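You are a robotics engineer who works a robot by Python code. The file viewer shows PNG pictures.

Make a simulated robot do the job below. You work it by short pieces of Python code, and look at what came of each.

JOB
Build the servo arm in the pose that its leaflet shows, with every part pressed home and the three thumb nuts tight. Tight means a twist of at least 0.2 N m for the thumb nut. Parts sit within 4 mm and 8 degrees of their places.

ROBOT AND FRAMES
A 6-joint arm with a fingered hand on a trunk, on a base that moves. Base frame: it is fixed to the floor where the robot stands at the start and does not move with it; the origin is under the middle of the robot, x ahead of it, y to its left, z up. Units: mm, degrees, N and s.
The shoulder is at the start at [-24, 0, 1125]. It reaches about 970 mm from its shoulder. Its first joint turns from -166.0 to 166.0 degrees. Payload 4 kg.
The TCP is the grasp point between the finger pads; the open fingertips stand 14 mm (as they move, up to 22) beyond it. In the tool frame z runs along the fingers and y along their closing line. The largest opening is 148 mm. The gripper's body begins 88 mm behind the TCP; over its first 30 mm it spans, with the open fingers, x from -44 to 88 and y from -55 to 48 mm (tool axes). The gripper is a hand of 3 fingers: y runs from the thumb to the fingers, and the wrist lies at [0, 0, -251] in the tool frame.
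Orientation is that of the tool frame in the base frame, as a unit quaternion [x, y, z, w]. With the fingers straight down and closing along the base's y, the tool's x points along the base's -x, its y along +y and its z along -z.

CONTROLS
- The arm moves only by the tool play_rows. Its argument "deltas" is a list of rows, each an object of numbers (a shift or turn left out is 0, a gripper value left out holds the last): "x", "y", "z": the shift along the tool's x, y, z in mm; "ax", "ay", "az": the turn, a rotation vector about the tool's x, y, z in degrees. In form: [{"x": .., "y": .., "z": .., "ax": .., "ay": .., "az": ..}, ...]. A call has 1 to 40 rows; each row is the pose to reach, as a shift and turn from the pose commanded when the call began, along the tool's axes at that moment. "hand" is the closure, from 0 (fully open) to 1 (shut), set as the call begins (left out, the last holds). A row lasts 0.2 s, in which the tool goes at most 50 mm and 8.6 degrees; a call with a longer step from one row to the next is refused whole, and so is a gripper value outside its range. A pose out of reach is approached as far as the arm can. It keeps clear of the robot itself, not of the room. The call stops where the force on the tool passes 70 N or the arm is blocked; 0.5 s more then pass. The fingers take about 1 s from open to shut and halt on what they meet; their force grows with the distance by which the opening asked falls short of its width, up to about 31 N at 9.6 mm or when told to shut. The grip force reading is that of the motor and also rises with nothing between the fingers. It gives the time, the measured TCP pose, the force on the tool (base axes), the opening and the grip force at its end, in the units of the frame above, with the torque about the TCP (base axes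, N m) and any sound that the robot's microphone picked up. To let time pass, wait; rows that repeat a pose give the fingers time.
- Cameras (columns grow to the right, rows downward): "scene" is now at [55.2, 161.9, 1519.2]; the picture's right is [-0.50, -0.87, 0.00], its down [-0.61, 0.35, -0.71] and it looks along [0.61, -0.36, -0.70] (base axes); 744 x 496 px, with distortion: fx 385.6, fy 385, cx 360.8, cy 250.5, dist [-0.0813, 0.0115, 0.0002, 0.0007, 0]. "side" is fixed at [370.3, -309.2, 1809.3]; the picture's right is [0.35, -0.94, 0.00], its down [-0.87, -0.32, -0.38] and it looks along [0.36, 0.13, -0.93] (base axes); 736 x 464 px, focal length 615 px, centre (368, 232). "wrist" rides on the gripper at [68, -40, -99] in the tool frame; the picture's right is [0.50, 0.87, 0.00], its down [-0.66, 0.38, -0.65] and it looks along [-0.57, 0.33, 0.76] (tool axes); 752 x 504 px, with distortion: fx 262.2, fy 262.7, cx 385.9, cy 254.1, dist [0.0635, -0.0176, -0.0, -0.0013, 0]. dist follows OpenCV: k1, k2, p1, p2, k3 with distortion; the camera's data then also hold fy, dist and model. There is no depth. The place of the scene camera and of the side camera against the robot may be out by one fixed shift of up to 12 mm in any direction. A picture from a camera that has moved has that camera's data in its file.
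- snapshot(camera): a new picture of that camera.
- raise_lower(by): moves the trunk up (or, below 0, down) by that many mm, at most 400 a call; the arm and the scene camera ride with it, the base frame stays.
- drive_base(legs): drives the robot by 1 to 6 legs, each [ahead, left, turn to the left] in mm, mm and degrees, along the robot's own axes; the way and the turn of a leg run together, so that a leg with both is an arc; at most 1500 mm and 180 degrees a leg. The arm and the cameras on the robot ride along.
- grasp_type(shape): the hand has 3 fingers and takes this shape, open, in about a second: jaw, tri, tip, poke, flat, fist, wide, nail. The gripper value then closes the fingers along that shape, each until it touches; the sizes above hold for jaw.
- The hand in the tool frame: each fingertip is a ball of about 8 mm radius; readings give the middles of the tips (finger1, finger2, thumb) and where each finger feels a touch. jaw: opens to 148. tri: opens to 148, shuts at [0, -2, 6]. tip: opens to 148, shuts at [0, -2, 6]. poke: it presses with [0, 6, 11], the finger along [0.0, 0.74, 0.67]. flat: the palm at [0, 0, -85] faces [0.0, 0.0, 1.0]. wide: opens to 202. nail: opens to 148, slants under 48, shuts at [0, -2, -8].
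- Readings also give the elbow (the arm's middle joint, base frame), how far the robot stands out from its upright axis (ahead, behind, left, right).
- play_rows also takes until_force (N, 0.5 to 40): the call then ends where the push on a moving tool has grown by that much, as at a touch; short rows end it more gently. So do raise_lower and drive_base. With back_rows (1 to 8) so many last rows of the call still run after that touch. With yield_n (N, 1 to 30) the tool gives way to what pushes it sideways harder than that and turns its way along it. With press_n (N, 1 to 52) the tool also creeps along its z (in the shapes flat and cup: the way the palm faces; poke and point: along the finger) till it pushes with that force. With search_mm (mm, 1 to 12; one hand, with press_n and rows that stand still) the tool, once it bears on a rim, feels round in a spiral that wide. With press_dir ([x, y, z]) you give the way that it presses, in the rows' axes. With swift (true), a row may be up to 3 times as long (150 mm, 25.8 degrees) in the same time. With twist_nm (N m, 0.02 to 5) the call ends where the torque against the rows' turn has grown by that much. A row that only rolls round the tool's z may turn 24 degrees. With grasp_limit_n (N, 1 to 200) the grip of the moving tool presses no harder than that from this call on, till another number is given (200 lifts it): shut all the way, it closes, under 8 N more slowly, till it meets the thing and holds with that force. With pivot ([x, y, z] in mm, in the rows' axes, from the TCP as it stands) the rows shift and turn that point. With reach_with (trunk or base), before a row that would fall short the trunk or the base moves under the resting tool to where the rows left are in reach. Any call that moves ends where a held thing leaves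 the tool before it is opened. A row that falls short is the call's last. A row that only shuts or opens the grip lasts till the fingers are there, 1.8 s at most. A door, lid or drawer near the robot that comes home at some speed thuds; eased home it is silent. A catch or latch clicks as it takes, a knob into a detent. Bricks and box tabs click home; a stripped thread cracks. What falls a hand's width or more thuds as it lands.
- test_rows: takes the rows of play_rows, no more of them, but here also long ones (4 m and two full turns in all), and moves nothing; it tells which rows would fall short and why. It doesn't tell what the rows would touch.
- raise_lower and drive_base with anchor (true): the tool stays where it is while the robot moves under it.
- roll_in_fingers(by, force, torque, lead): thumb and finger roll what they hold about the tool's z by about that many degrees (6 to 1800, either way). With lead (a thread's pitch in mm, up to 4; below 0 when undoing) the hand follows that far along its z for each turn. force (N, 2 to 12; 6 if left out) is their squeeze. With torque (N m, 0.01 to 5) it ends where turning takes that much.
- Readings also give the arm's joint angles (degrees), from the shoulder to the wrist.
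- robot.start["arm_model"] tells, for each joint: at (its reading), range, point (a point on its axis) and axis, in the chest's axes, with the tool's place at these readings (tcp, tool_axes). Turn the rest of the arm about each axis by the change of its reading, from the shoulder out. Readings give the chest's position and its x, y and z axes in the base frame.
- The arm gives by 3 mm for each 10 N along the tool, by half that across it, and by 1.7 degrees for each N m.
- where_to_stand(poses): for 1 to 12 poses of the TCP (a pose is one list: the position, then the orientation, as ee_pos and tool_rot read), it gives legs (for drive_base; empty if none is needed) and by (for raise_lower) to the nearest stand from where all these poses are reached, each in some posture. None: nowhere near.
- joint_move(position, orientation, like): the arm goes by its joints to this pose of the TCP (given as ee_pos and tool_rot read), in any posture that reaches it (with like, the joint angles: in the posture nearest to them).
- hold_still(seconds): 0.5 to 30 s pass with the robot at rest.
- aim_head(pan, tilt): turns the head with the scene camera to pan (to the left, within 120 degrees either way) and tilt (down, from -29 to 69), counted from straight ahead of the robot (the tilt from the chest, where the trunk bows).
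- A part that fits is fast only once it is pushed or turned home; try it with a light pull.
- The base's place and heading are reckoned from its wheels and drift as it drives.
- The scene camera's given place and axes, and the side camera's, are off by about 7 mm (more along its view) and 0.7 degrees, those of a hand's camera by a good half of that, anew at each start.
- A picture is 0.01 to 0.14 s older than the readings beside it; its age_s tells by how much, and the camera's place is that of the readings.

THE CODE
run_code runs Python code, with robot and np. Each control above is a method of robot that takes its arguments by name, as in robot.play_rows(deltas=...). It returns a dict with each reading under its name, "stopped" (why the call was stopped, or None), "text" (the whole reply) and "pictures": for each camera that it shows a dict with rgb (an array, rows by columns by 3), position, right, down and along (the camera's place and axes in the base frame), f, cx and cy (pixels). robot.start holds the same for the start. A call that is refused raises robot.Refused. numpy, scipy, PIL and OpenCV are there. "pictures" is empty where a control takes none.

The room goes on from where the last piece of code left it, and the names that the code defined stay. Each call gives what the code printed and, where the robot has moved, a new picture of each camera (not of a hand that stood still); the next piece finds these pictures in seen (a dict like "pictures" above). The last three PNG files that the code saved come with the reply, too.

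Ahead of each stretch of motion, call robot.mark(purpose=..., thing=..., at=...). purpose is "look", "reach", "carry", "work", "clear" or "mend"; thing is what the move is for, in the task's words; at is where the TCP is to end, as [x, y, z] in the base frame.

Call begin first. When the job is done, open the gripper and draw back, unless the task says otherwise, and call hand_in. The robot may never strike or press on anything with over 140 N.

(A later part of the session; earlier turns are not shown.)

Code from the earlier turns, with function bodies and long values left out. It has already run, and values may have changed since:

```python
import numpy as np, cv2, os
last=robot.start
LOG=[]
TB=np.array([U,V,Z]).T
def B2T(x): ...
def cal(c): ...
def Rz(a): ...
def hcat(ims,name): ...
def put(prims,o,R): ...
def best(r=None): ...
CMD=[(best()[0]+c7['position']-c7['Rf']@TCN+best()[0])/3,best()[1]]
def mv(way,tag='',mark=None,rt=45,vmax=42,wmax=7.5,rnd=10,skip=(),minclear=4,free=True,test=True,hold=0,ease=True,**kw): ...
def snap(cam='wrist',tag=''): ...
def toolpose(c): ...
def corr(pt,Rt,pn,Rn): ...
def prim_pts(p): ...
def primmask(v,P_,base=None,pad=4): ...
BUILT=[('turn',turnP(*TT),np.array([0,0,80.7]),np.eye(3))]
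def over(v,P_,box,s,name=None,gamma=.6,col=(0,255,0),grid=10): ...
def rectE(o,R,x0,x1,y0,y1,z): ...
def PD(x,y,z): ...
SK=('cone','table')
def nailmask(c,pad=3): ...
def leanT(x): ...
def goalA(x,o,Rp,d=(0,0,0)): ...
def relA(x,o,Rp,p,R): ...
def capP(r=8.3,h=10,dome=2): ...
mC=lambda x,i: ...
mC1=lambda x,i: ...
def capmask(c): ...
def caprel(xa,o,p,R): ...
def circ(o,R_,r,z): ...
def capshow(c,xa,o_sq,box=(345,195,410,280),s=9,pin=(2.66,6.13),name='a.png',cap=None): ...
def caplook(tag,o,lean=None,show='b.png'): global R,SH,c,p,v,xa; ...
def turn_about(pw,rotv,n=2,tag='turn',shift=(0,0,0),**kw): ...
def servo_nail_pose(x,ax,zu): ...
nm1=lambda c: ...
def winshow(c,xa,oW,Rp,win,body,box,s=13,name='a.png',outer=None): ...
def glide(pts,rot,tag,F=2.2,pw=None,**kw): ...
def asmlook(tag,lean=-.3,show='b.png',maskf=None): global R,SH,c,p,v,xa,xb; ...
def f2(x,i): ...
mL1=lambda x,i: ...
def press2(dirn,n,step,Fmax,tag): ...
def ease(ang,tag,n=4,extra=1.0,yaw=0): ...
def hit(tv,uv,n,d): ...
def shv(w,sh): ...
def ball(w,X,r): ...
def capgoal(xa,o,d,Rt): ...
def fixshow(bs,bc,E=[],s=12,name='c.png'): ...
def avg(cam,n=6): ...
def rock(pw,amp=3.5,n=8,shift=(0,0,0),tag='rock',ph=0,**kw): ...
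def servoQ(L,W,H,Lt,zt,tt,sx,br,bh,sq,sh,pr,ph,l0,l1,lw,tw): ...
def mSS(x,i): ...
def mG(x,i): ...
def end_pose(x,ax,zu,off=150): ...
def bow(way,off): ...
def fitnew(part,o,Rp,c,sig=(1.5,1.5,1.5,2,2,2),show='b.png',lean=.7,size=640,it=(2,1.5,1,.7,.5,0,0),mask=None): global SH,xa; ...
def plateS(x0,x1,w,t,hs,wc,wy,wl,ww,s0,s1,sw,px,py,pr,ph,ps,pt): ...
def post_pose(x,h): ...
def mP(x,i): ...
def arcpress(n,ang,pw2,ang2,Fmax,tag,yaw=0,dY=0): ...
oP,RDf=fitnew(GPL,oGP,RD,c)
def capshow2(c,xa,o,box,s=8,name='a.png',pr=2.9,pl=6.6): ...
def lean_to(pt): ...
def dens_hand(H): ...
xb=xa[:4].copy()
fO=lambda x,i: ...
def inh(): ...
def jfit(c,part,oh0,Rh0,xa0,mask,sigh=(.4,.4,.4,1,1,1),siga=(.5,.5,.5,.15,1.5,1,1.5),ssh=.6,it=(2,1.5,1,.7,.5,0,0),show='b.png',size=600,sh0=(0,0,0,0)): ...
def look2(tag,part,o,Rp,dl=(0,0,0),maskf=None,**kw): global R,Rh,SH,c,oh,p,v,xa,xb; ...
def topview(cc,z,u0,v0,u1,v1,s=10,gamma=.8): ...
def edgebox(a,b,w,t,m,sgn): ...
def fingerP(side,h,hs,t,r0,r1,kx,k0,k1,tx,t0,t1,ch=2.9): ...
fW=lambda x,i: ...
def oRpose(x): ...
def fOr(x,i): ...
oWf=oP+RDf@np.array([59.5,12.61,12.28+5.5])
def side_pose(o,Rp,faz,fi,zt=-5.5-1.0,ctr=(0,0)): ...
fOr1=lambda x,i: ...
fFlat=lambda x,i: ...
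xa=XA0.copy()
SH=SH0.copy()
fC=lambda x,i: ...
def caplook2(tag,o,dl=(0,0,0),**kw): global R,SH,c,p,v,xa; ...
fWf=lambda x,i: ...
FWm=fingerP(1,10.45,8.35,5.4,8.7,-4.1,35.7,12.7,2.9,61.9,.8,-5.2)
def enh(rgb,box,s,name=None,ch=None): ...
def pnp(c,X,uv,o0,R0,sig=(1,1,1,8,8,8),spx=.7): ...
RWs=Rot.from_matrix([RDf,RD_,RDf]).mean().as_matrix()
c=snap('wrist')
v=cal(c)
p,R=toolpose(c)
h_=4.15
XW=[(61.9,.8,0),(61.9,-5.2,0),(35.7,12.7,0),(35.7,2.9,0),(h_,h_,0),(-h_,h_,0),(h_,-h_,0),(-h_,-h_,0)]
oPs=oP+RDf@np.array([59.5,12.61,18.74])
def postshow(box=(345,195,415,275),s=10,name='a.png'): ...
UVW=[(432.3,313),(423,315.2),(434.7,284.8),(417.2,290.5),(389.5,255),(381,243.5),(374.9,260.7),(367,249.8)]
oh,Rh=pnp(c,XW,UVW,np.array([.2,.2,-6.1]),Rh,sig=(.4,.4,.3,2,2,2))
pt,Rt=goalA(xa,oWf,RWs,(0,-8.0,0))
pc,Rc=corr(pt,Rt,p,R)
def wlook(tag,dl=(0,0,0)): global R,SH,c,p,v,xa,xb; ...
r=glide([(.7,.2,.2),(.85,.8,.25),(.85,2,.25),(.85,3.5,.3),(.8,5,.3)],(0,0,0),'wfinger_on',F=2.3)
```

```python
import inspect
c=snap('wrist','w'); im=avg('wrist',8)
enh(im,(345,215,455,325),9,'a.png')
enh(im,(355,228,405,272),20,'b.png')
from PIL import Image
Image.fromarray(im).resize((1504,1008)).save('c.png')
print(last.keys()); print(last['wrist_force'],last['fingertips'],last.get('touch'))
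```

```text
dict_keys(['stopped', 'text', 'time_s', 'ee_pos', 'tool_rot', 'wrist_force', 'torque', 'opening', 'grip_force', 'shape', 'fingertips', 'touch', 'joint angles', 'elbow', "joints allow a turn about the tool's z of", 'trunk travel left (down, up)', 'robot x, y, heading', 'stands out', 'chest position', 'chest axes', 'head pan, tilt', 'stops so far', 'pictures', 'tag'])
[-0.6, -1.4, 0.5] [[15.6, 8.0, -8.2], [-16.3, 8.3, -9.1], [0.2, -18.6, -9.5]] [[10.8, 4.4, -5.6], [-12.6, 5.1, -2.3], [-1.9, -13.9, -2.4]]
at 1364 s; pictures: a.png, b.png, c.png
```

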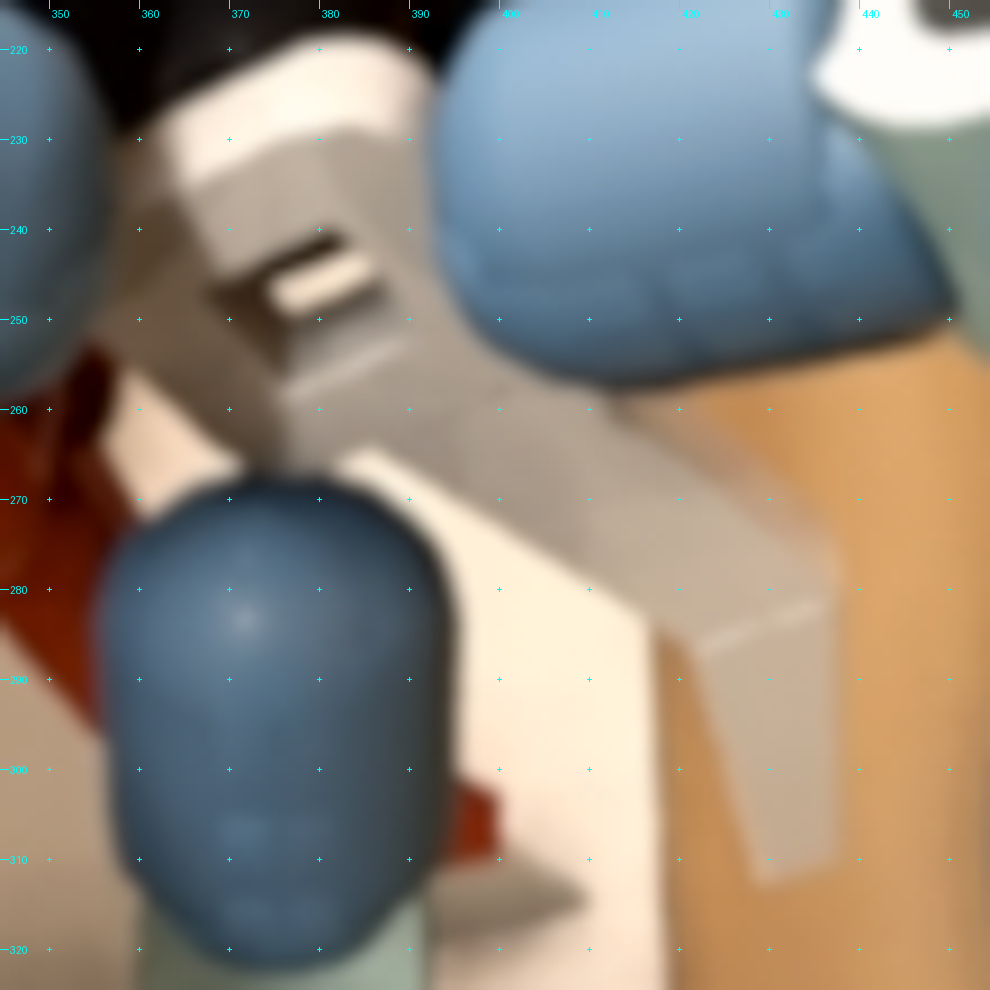

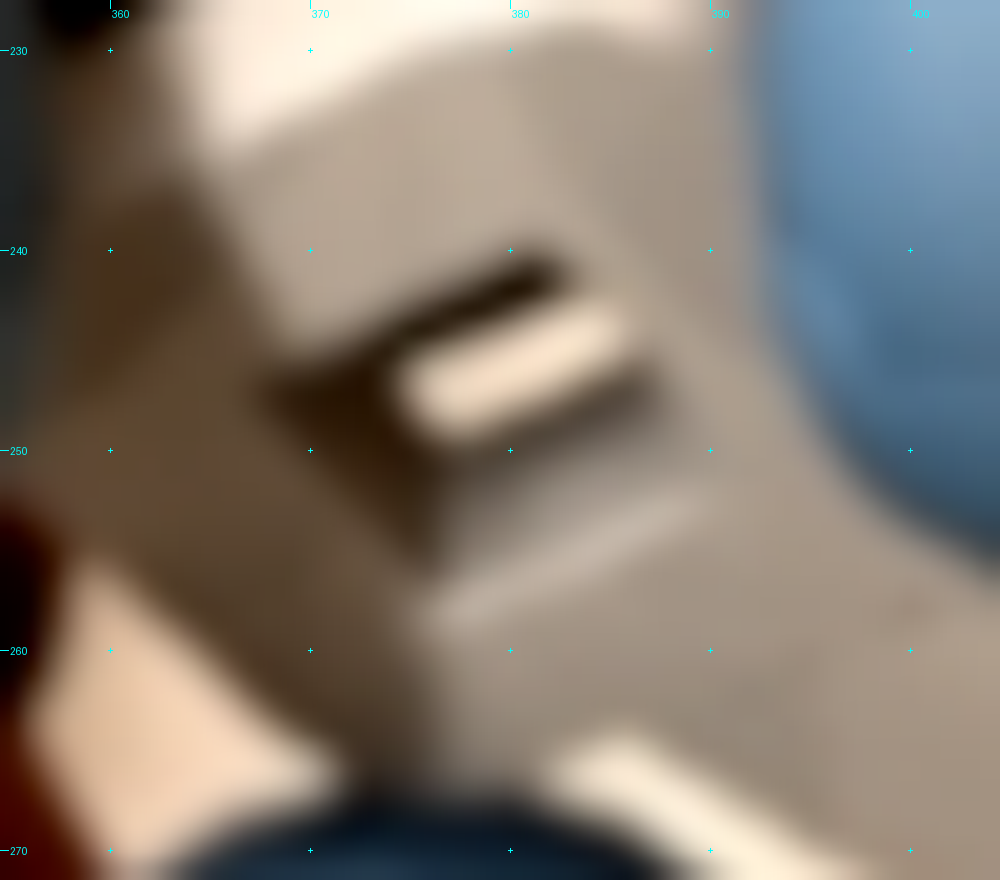

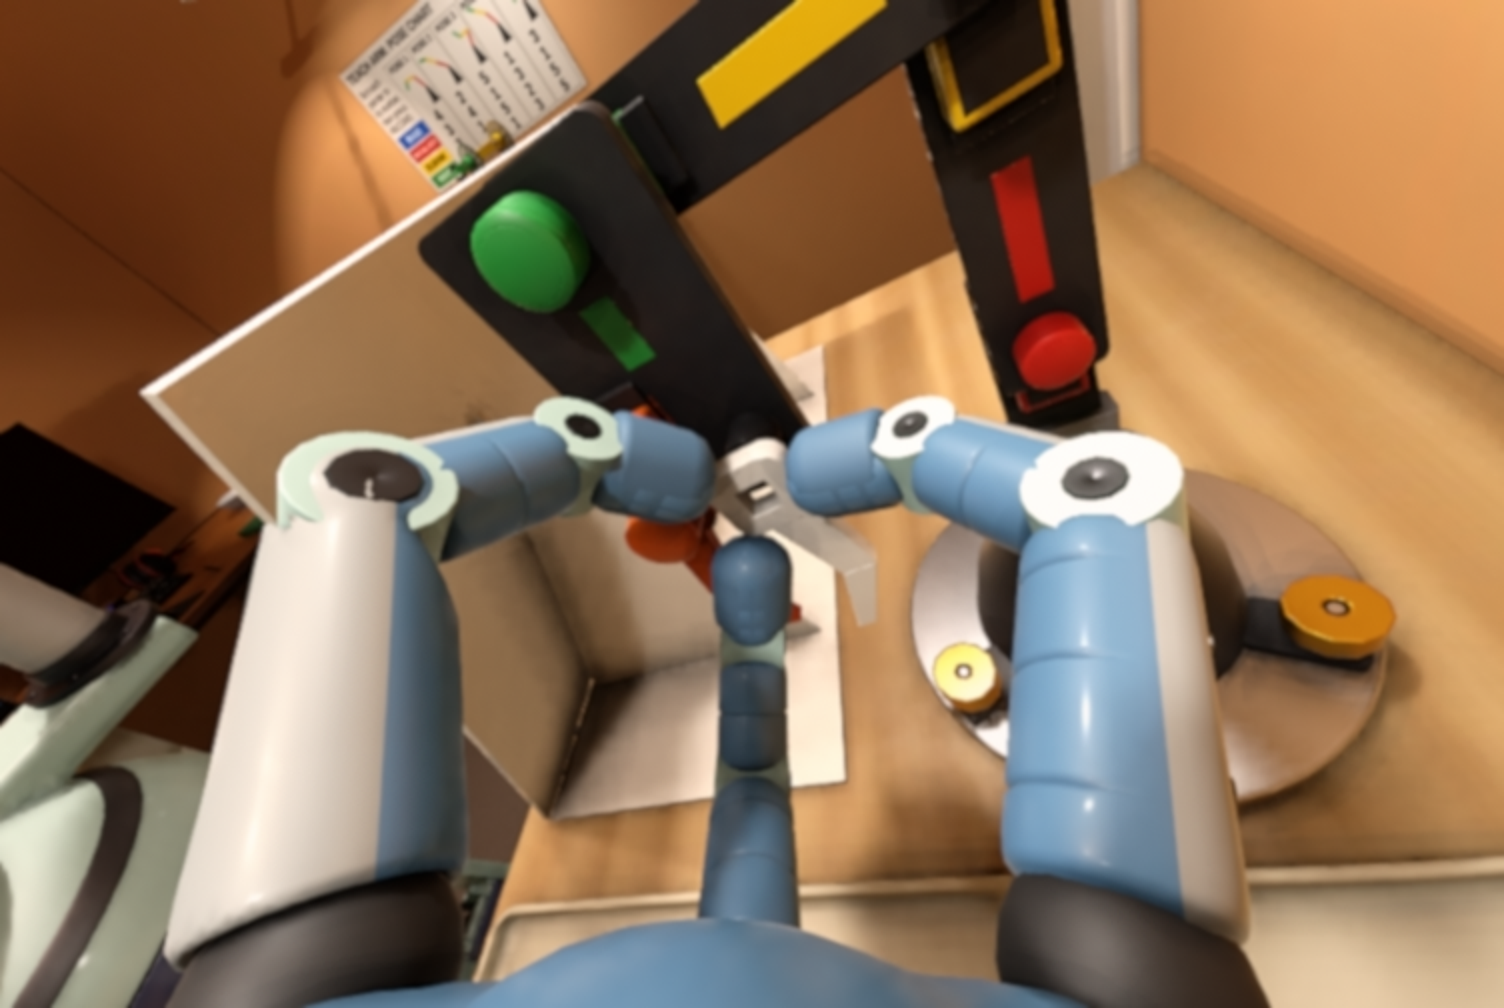

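```python
UVW2=[(437.3,310.5),(428.3,313),(438,281),(421,287),(390.5,252),(382,239.5),(375.8,258),(367.7,246.5)]
oh_old,Rh_old=oh.copy(),Rh.copy()
oh,Rh=pnp(c,XW,UVW2,oh,Rh,sig=(1.2,1.2,1.2,6,6,6))
print(Rh)
e,a=wlook('w2'); print(xa.round(2))
postshow()
```

```text
pnp [ 1.58 -0.1  -5.36 -0.63 -0.61  2.53] +- [0.62 0.37 0.84 1.62 0.48 0.37] rms 0.602
[[-0.45  0.89 -0.1 ]
 [ 0.89  0.46  0.03]
 [ 0.07 -0.08 -0.99]]
fit [  1.58  -0.1   -5.36   0.     0.     0.   346.82 637.77 809.82  89.65  -0.28  -2.21  -1.82  -1.23   0.25  -1.51   0.49] 
   +- [0.   0.   0.   0.   0.   0.   0.04 0.02 0.02 0.05 0.02 0.01 0.05 0.08 0.12 0.1  0.16] res [10.0, 21.5, 23.4] last step 0.02
part minus seat (XYZ) [ 2.84 -7.1  -1.14] turn [ 0.8 -2.7  1.5]
[346.82 637.77 809.82  89.65  -0.28  -2.21  -1.82]
at 1364 s; pictures: b.png, a.png
```

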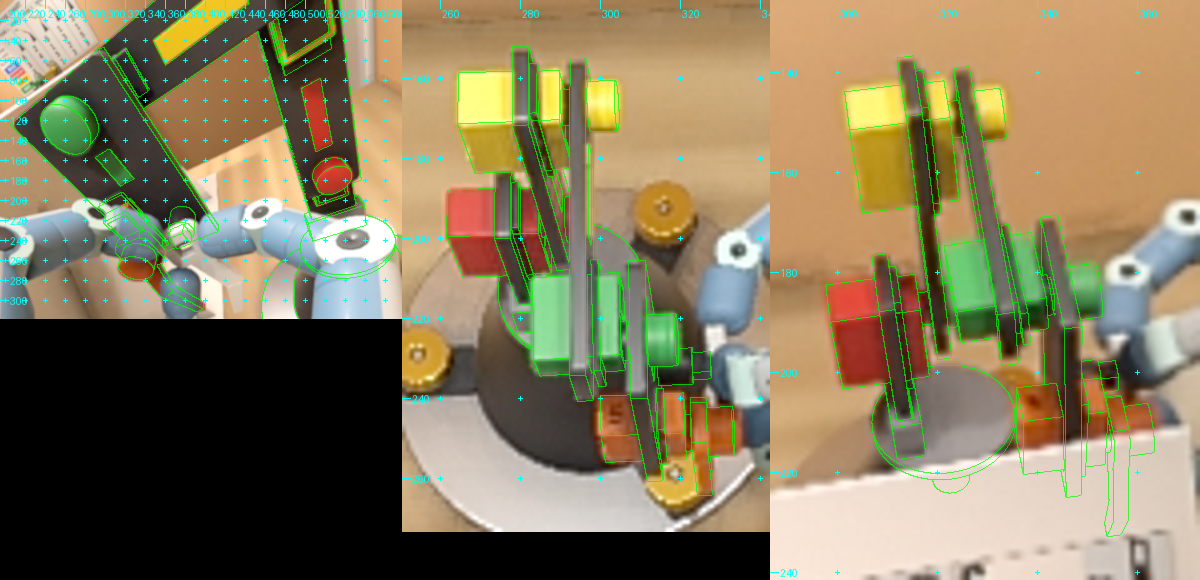

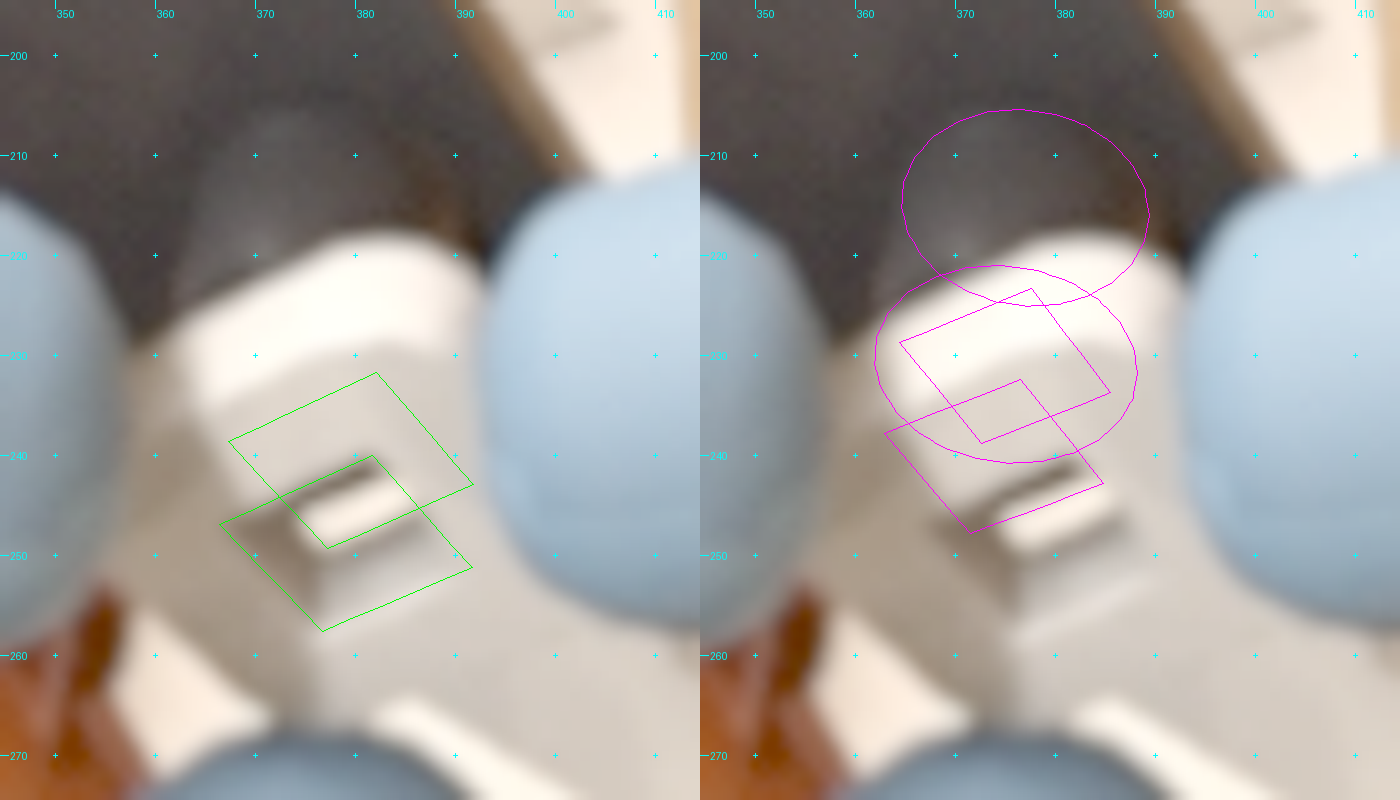

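```python
xr=xa.copy(); xr[4:7]=[1.26,-2.15,-0.4]
print('against the build at rest:'); e,a=relA(xr,oWf,RWs,p,R)
oo,R_=leanT(xa); o1,R1=leanT(xr); PB=(TB@Rz(xb[3]))
print('post moves on settling',(PB.T@((o1+R1@oPs)-(oo+R_@oPs))).round(2))
print('CMD-best',(PB.T@(CMD[0]-best()[0])).round(2),(PB.T@(p-best()[0])).round(2))
for L in LOG[-6:]:
    print(L['tag'] if isinstance(L,dict) and 'tag' in L else type(L), L.get('ee_pos') if isinstance(L,dict) else '')
```

```text
against the build at rest:
part minus seat (XYZ) [ 0.73 -2.78  1.  ] turn [-0.8 -2.8  0.2]
post moves on settling [ 2.01 -4.39 -1.99]
CMD-best [-0.49  1.06 -0.02] [ 0.43  0.34 -0.12]
wfinger_floor [633.7, -284.9, 803.9]
grip [633.7, -284.8, 804.0]
wfinger_lift [634.4, -284.2, 834.5]
wfinger_carry [680.4, -142.5, 990.4]
wfinger_near [676.0, -137.9, 989.2]
wfinger_on [677.6, -132.9, 988.3]
at 1364 s; pictures: none, as the robot has not moved
```

```python
hub=p+R@oh
robot.mark(purpose='mend',thing='white finger',at=[float(x) for x in best()[0]+PD(-.7,-5.3,.5)])
r=glide([(-.6,-1.3,.5),(-.8,-2.7,.6),(-.8,-4.1,.6),(-.7,-5.4,.5),(-.7,-5.4,.5)],(.5,2.8,0),'wfinger_back',F=0,pw=hub)
e,a=wlook('w3',dl=(1.3,0,1.2)); print(xa.round(2)); postshow()
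im=avg('wrist',6); enh(im,(345,195,455,325),8,'c.png')
```

```text
[wfinger_back] t=1365.5 T [410.58 555.99 988.21] dev [-0.37 -0.12 -0.69] F(T) [-0.2  1.4  0.1] M(T) [-0.02  0.05  0.  ] open 20.8 grip 4.4 q [ 12  56  80  73 100   5]
   went (plate XYZ) [-1.4 -4.  -0.1] [[15.1, 8.4, -8.1], [-15.9, 8.0, -7.7], [0.2, -18.6, -9.5]] [[10.8, 5.0, -4.9], [-12.2, 3.3, -1.0], [-1.6, -14.2, -1.4]]
fit [  1.58  -0.1   -5.36   0.     0.     0.   347.09 637.64 809.34  89.8    0.84  -2.29  -0.97  -1.25  -0.11  -1.11   0.03] 
   +- [0.   0.   0.   0.   0.   0.   0.03 0.02 0.02 0.05 0.02 0.01 0.05 0.08 0.11 0.1  0.16] res [8.7, 21.6, 23.0] last step 0.04
part minus seat (XYZ) [ 0.89 -8.11  0.88] turn [-0.2  0.4  0.6]
[347.09 637.64 809.34  89.8    0.84  -2.29  -0.97]
at 1366 s; pictures: scene, wrist, side, b.png, a.png, c.png
```

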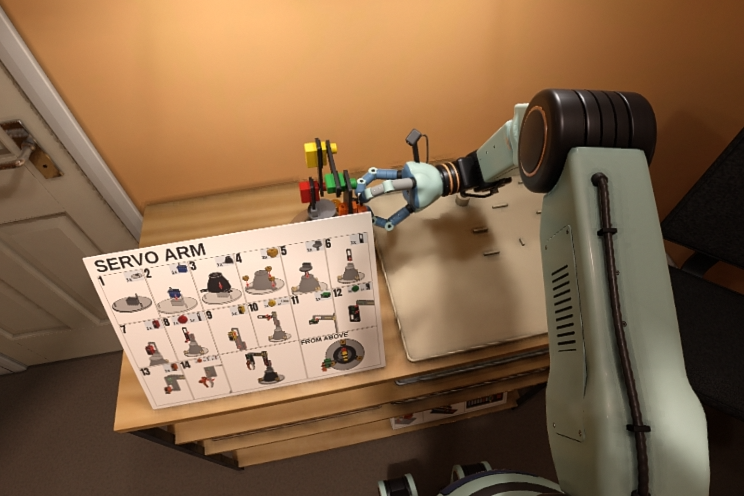

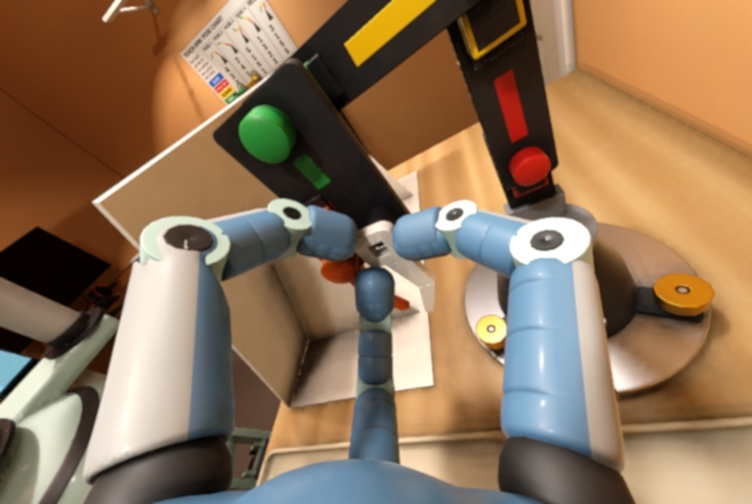

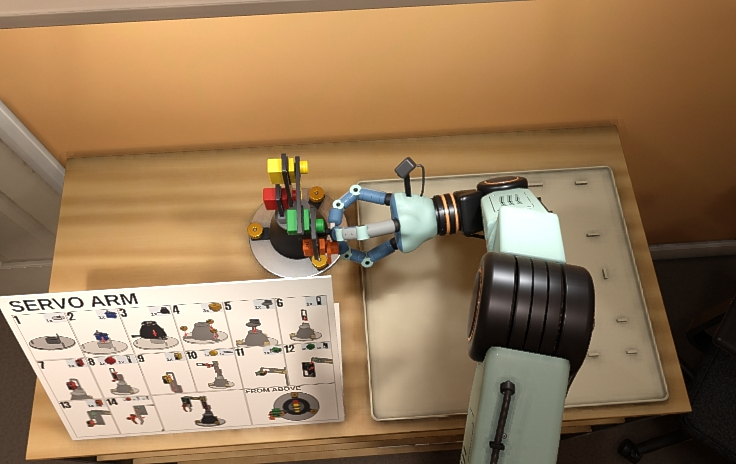

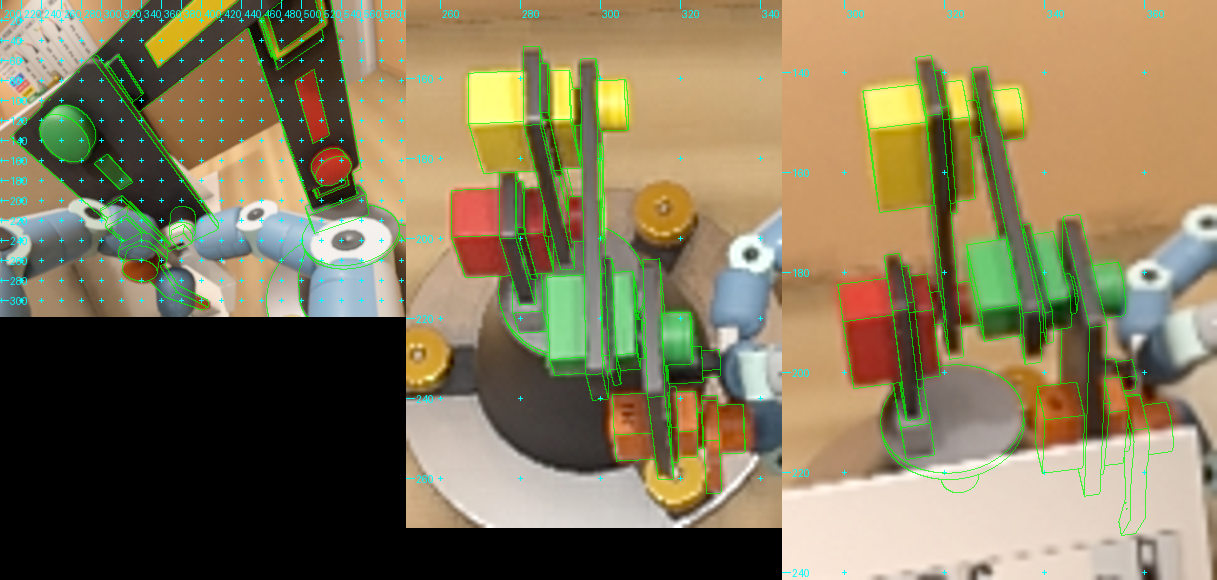

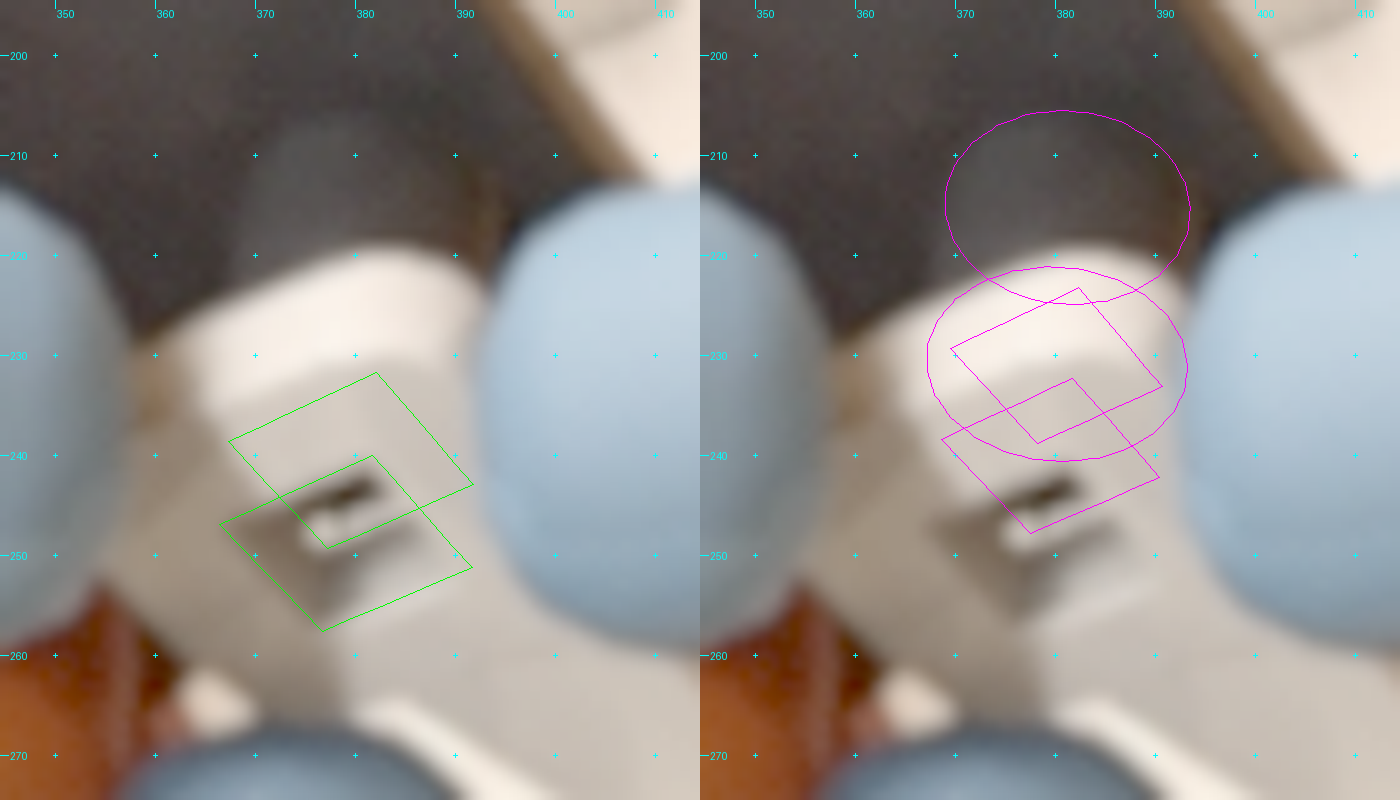

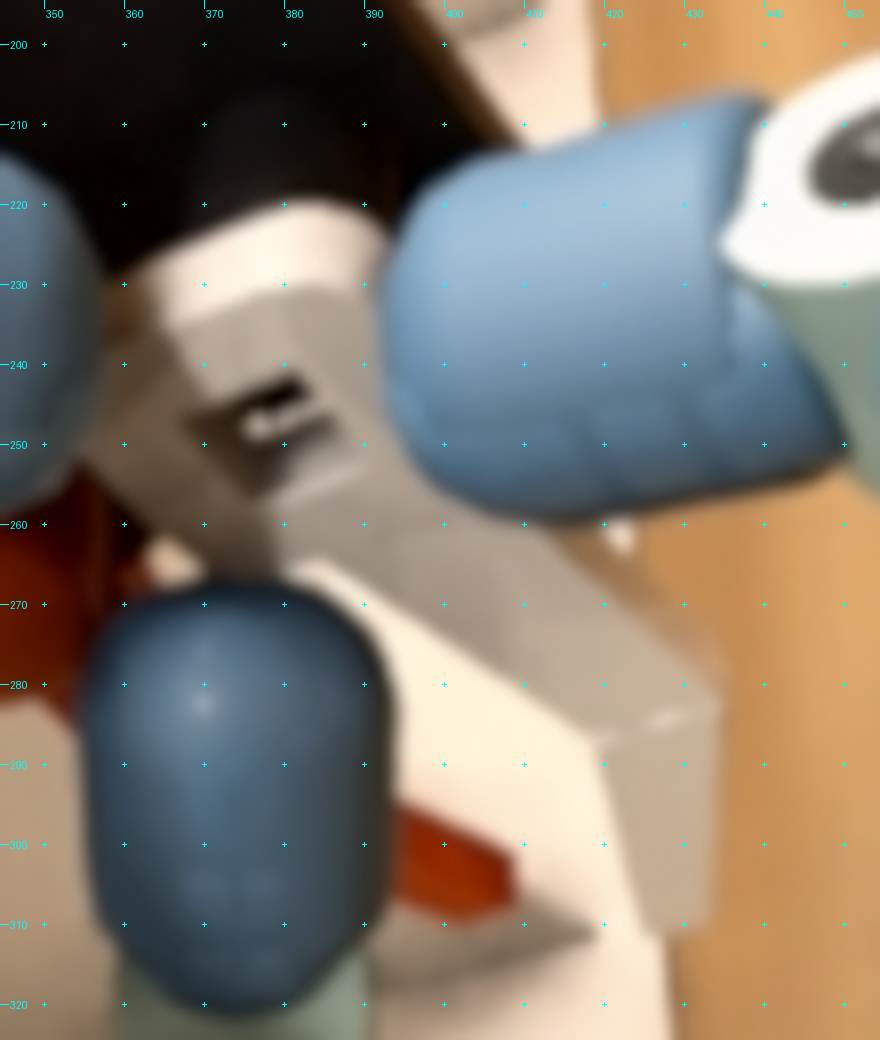

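```python
UVW3=[(433,310.3),(424.5,311.7),(435,282),(418.6,287.5),(390.3,252.3),(381.7,240.6),(376,257.6),(367.5,247.3)]
oh,Rh=pnp(c,XW,UVW3,oh,Rh,sig=(1.2,1.2,1.2,6,6,6)); e,a=relA(xa,oWf,RWs,p,R)
oo,R_=leanT(xa)
print('seat',np.round(oWf,1),'post',np.round(oPs,1))
for n,t in zip(['f1','f2','th'],last['fingertips']): print(n,(R_.T@(p+R@np.array(t)-oo)).round(1))
for k in ['orange','ofinger','ocap']:
    try:
        X=np.concatenate([prim_pts(q) for q in BUILT[k]]); print(k,X.min(0).round(1),X.max(0).round(1))
    except Exception as ex: print(k,ex,type(BUILT))
print(R_.T@R)
for k in range(4):
    s=robot.snapshot(camera='wrist'); print(B2T(s['wrist_force']).round(1) if 'wrist_force' in s else s.keys())
fixshow((290,195,370,275),(330,165,400,235))
```

```text
pnp [ 1.2  -0.01 -5.24  1.31  1.11 -2.17] +- [0.62 0.37 0.84 1.59 0.47 0.36] rms 0.46199999999999997
part minus seat (XYZ) [ 0.59 -8.03  0.62] turn [ 0.9  2.6 -0.7]
seat [-74.6 -60.9 183.2] post [-74.6 -61.8 183.2]
f1 [-57.7 -70.3 182.8]
f2 [-85.3 -73.4 169.1]
th [-83.  -73.  200.2]
orange list indices must be integers or slices, not str <class 'list'>
ofinger list indices must be integers or slices, not str <class 'list'>
ocap list indices must be integers or slices, not str <class 'list'>
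[[ 0.89  0.46 -0.09]
 [ 0.11 -0.01  0.99]
 [ 0.45 -0.89 -0.06]]
dict_keys(['stopped', 'text', 'taken', 'pictures'])
dict_keys(['stopped', 'text', 'taken', 'pictures'])
dict_keys(['stopped', 'text', 'taken', 'pictures'])
dict_keys(['stopped', 'text', 'taken', 'pictures'])
at 1366 s; pictures: c.png
```

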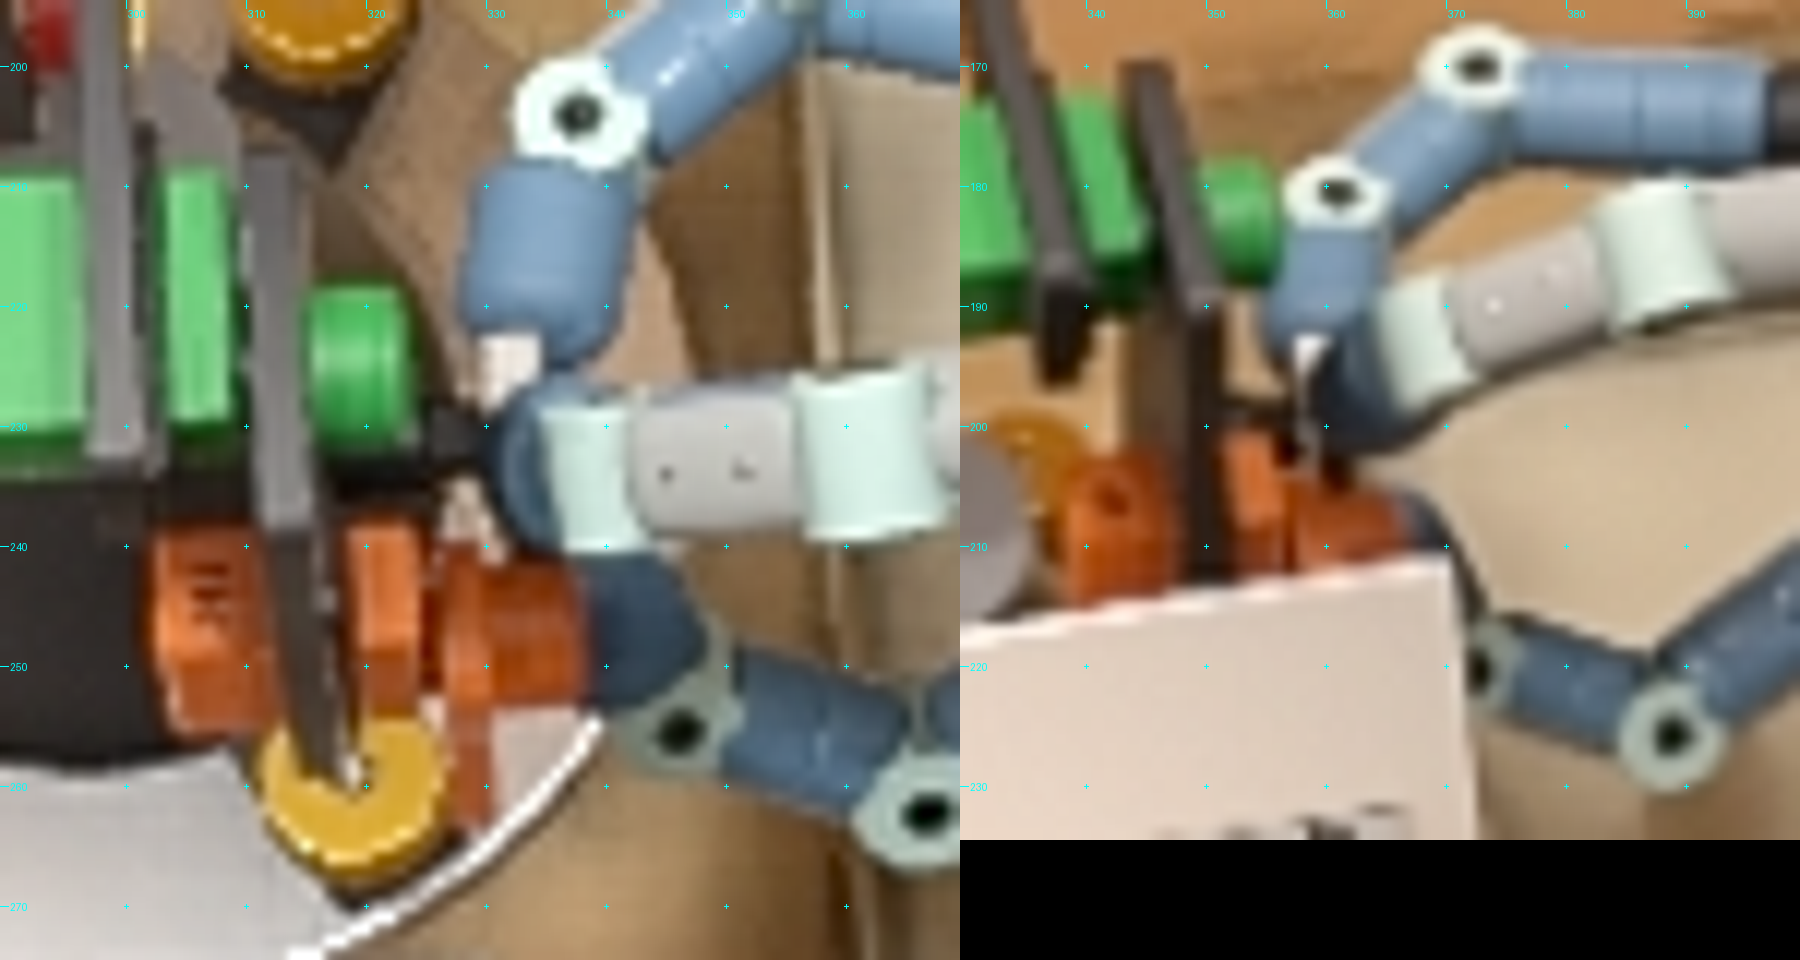

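```python
oo,R_=leanT(xa)
for n,pr,o_,RR in BUILT[-4:]:
    X=np.concatenate([prim_pts(q) for q in put(pr,o_,RR)]); print(n,o_.round(1),X.min(0).round(1),X.max(0).round(1))
import PIL.ImageDraw as D
S=12; img=Image.new('RGB',(1200,1200),'white'); d=D.Draw(img)
tx=lambda X:(600+(X[0]+85)*S,500-(X[2]-180)*S)
from scipy.spatial import ConvexHull
def hull(X,col):
    q=np.array([tx(x) for x in X]); h=ConvexHull(q); d.polygon([tuple(q[i]) for i in h.vertices],outline=col)
for n,pr,o_,RR in BUILT[-3:]:
    for q in put(pr,o_,RR): hull(prim_pts(q),{'orange':'brown','ofinger':'orange','ocap':'red'}[n])
for q in put(FWm,R_.T@(p+R@oh-oo),R_.T@R@Rh): hull(prim_pts(q),'gray')
for tp in np.array(last['fingertips']):
    e_=np.r_[tp[:2]/np.hypot(*tp[:2]),0]
    for s in (0,8,16,24):
        X=R_.T@(p+R@(tp+e_*s+[0,0,-s*4/22])-oo); x,y=tx(X); r_=(8+s*.08)*S; d.ellipse([x-r_,y-r_,x+r_,y+r_],outline='blue'); d.text((x,y),'%.1f'%X[1],fill='blue')
img.save('a.png')
```

```text
gcap [-87.9 -44.6 243.5] [-96.6 -54.  234.8] [-79.2 -44.6 252.2]
orange [-100.4  -23.9  191.4] [-107.9  -67.1  170.3] [-92.4 -23.  210.4]
ofinger [-99.6 -60.4 182.6] [-111.9  -60.7  120.8] [-89.2 -53.3 193.1]
ocap [-99.7 -60.  182.6] [-108.4  -69.4  173.9] [-91.  -60.  191.3]
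at 1366 s; pictures: a.png
```

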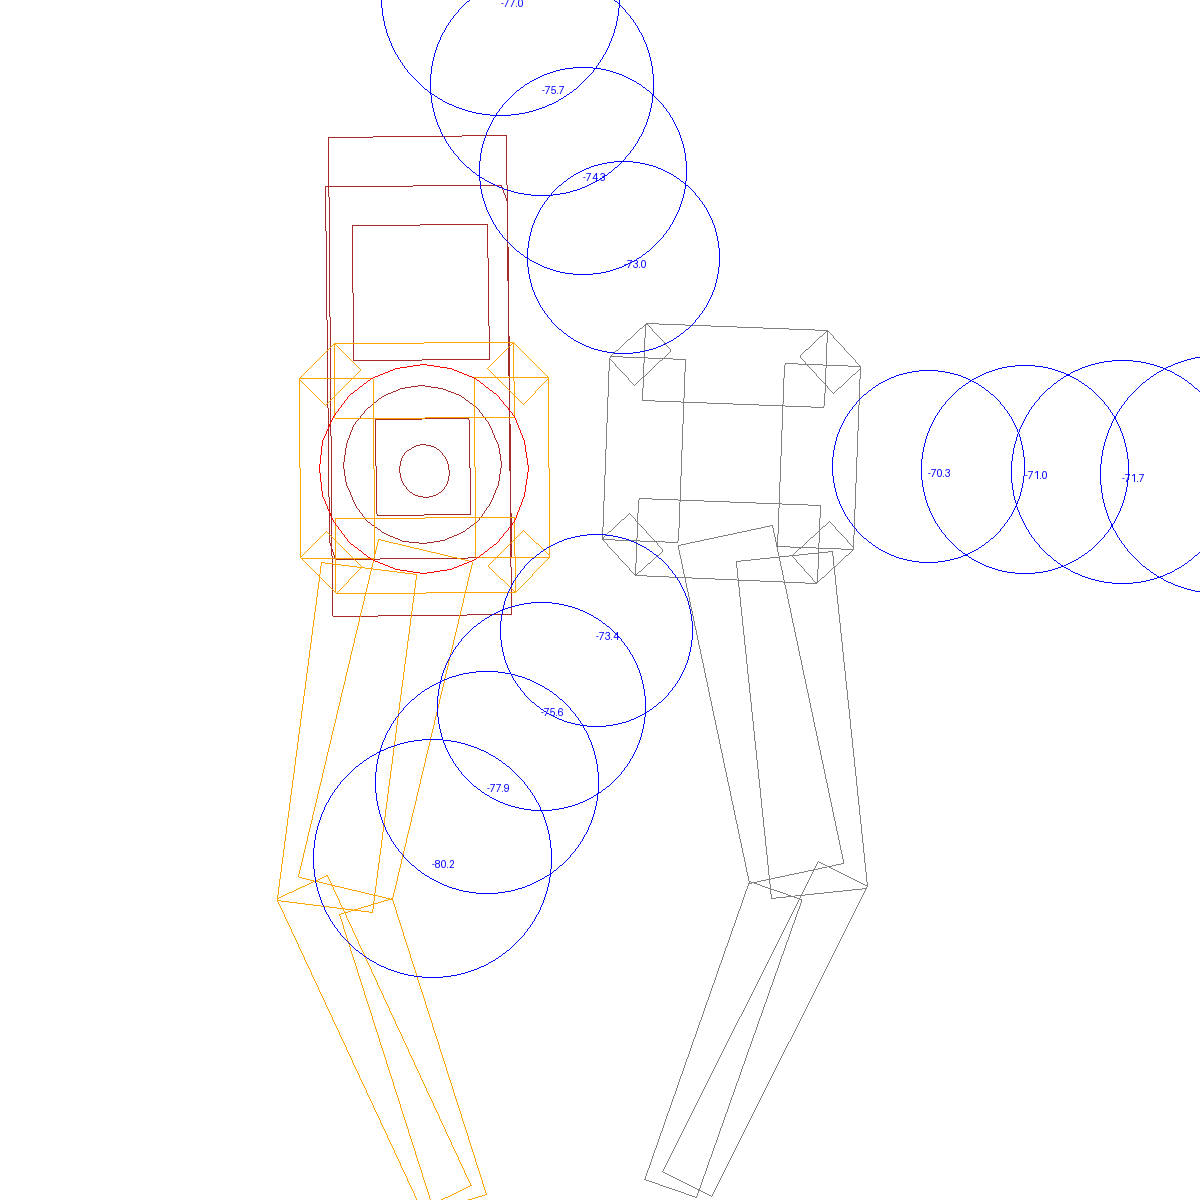

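```python
im=avg('wrist',12)
a_=enh(im,(362,232,398,264),28)
g=im.astype(float); 
import scipy.ndimage as ndi
def rl(g,s=1.0,n=25):
    u=g.copy()+1; gg=g+1
    for k in range(n): u*=ndi.gaussian_filter(gg/ndi.gaussian_filter(u,(s,s,0)),(s,s,0))
    return u
lin=(g/255)**2.2*255; dec=(np.clip(rl(lin[180:340,330:470],1.05,30)/255,0,1)**(1/2.2)*255); im2=im.copy(); im2[180:340,330:470]=dec.astype(np.uint8)
enh(im,(362,232,398,264),28,'a.png'); enh(im2,(362,232,398,264),28,'b.png')
postshow(name='c.png')
```

```text
at 1366 s; pictures: a.png, b.png, c.png
```

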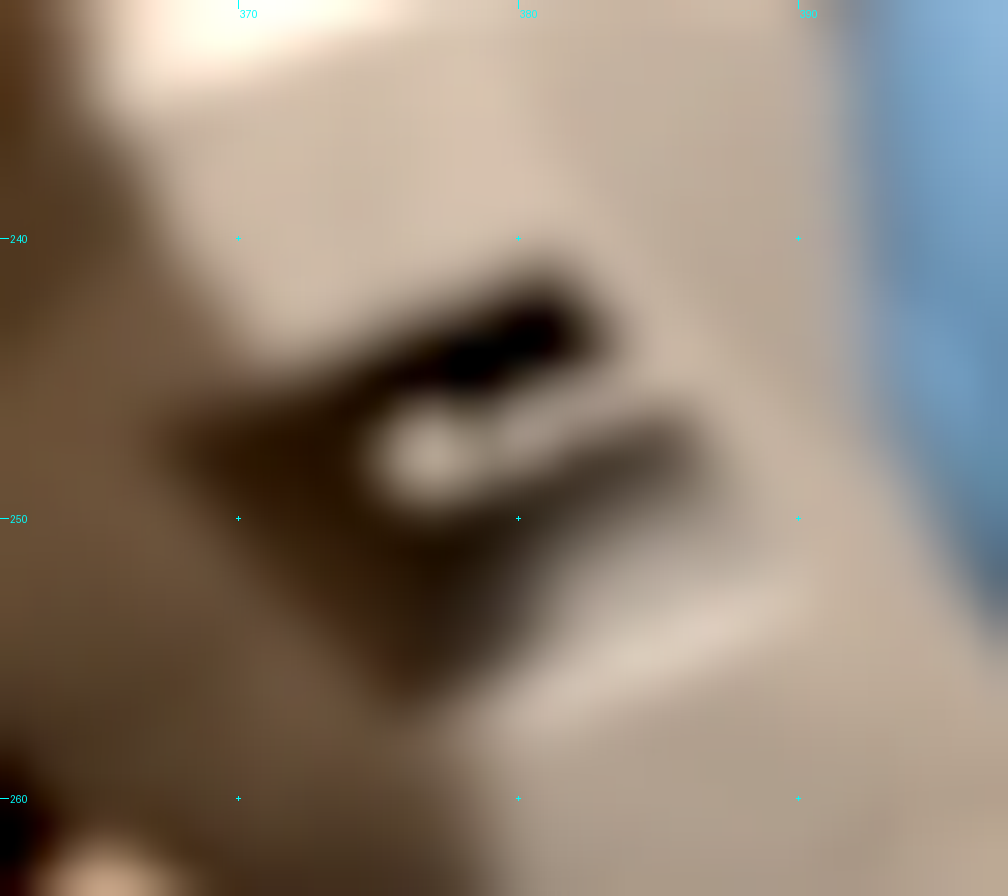

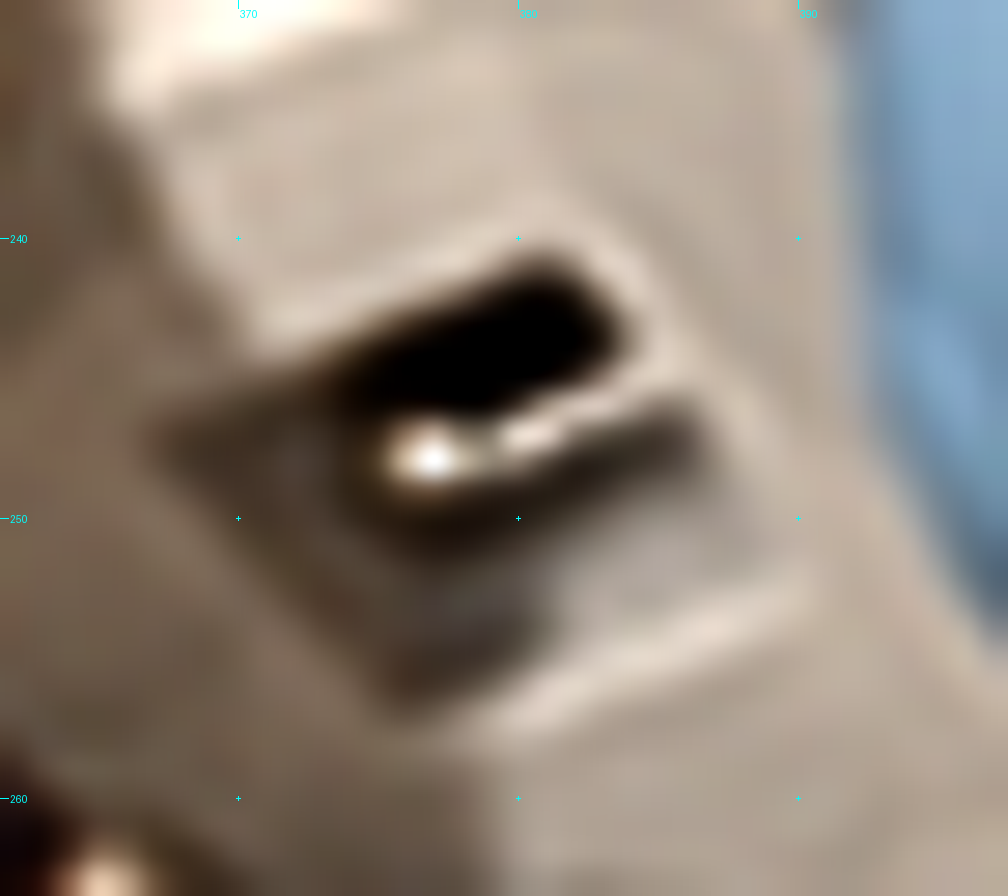

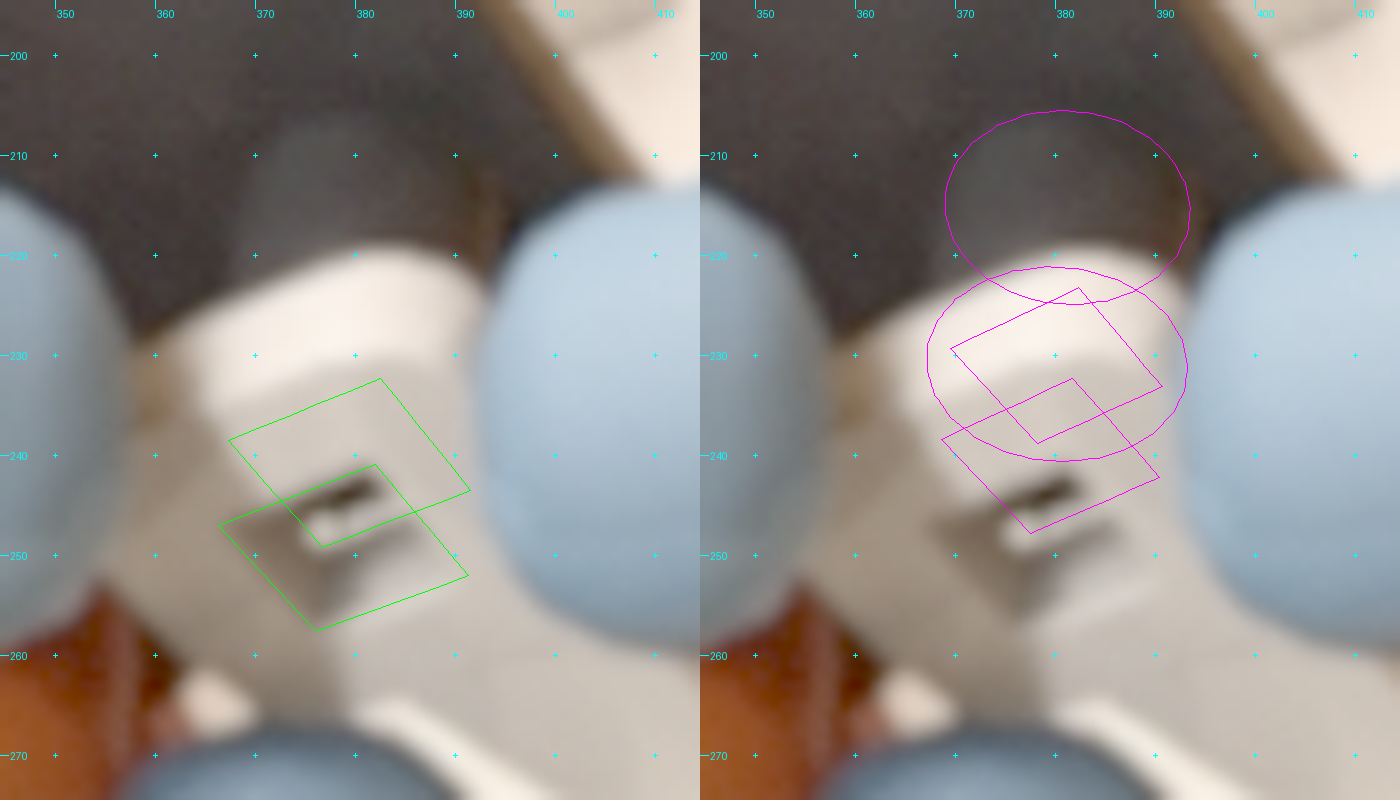

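```python
hub=p+R@oh; P0w=best()[0].copy()
robot.mark(purpose='carry',thing='white finger',at=[float(x) for x in best()[0]+PD(-1.5,13,2)])
r=glide([(-.15,1.1,0),(-.3,2.2,-.1),(-.3,2.2,-.1)],(-.4,-2.0,0),'wfinger_in',F=0,pw=hub)
print('meanF',B2T(r.get('mean force',r['wrist_force'])).round(1))
e,a=wlook('w4'); print(xa.round(2)); postshow()
def holeview(name='c.png',box=(345,215,455,325),s=9):
    im=avg('wrist',10); g=im.astype(float); lin=(g/255)**2.2*255; dec=(np.clip(rl(lin[180:340,330:470],1.05,20)/255,0,1)**(1/2.2)*255); im2=im.copy(); im2[180:340,330:470]=dec.astype(np.uint8)
    hcat([enh(im,box,8),enh(im2,(362,232,398,264),27)],name)
holeview()
```

```text
[wfinger_in] t=1366.3 T [409.2  556.28 988.12] dev [ 0.46  0.43 -0.56] F(T) [ 0.1  0.9 -0.8] M(T) [-0.   -0.03  0.  ] open 20.8 grip 5.5 q [ 12  56  80  73 100   3]
   went (plate XYZ) [ 0.3  1.4 -0.1] [[15.1, 8.4, -8.1], [-15.9, 8.0, -7.7], [0.2, -18.6, -9.5]] [[11.1, 5.1, -4.9], [-13.4, 3.9, -1.3], [-2.5, -14.0, -2.5]]
meanF [ 0.1  0.9 -0.8]
fit [  1.2   -0.01  -5.24   0.     0.     0.   347.23 637.41 810.02  89.71   0.76  -2.14  -0.93  -1.45   0.02  -1.51   0.4 ] 
   +- [0.   0.   0.   0.   0.   0.   0.03 0.02 0.02 0.05 0.02 0.01 0.05 0.08 0.11 0.11 0.16] res [10.0, 20.8, 23.2] last step 0.02
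part minus seat (XYZ) [ 0.62 -6.37  0.13] turn [ 0.7  0.4 -0.6]
[347.23 637.41 810.02  89.71   0.76  -2.14  -0.93]
at 1366 s; pictures: scene, wrist, side, b.png, a.png, c.png
```

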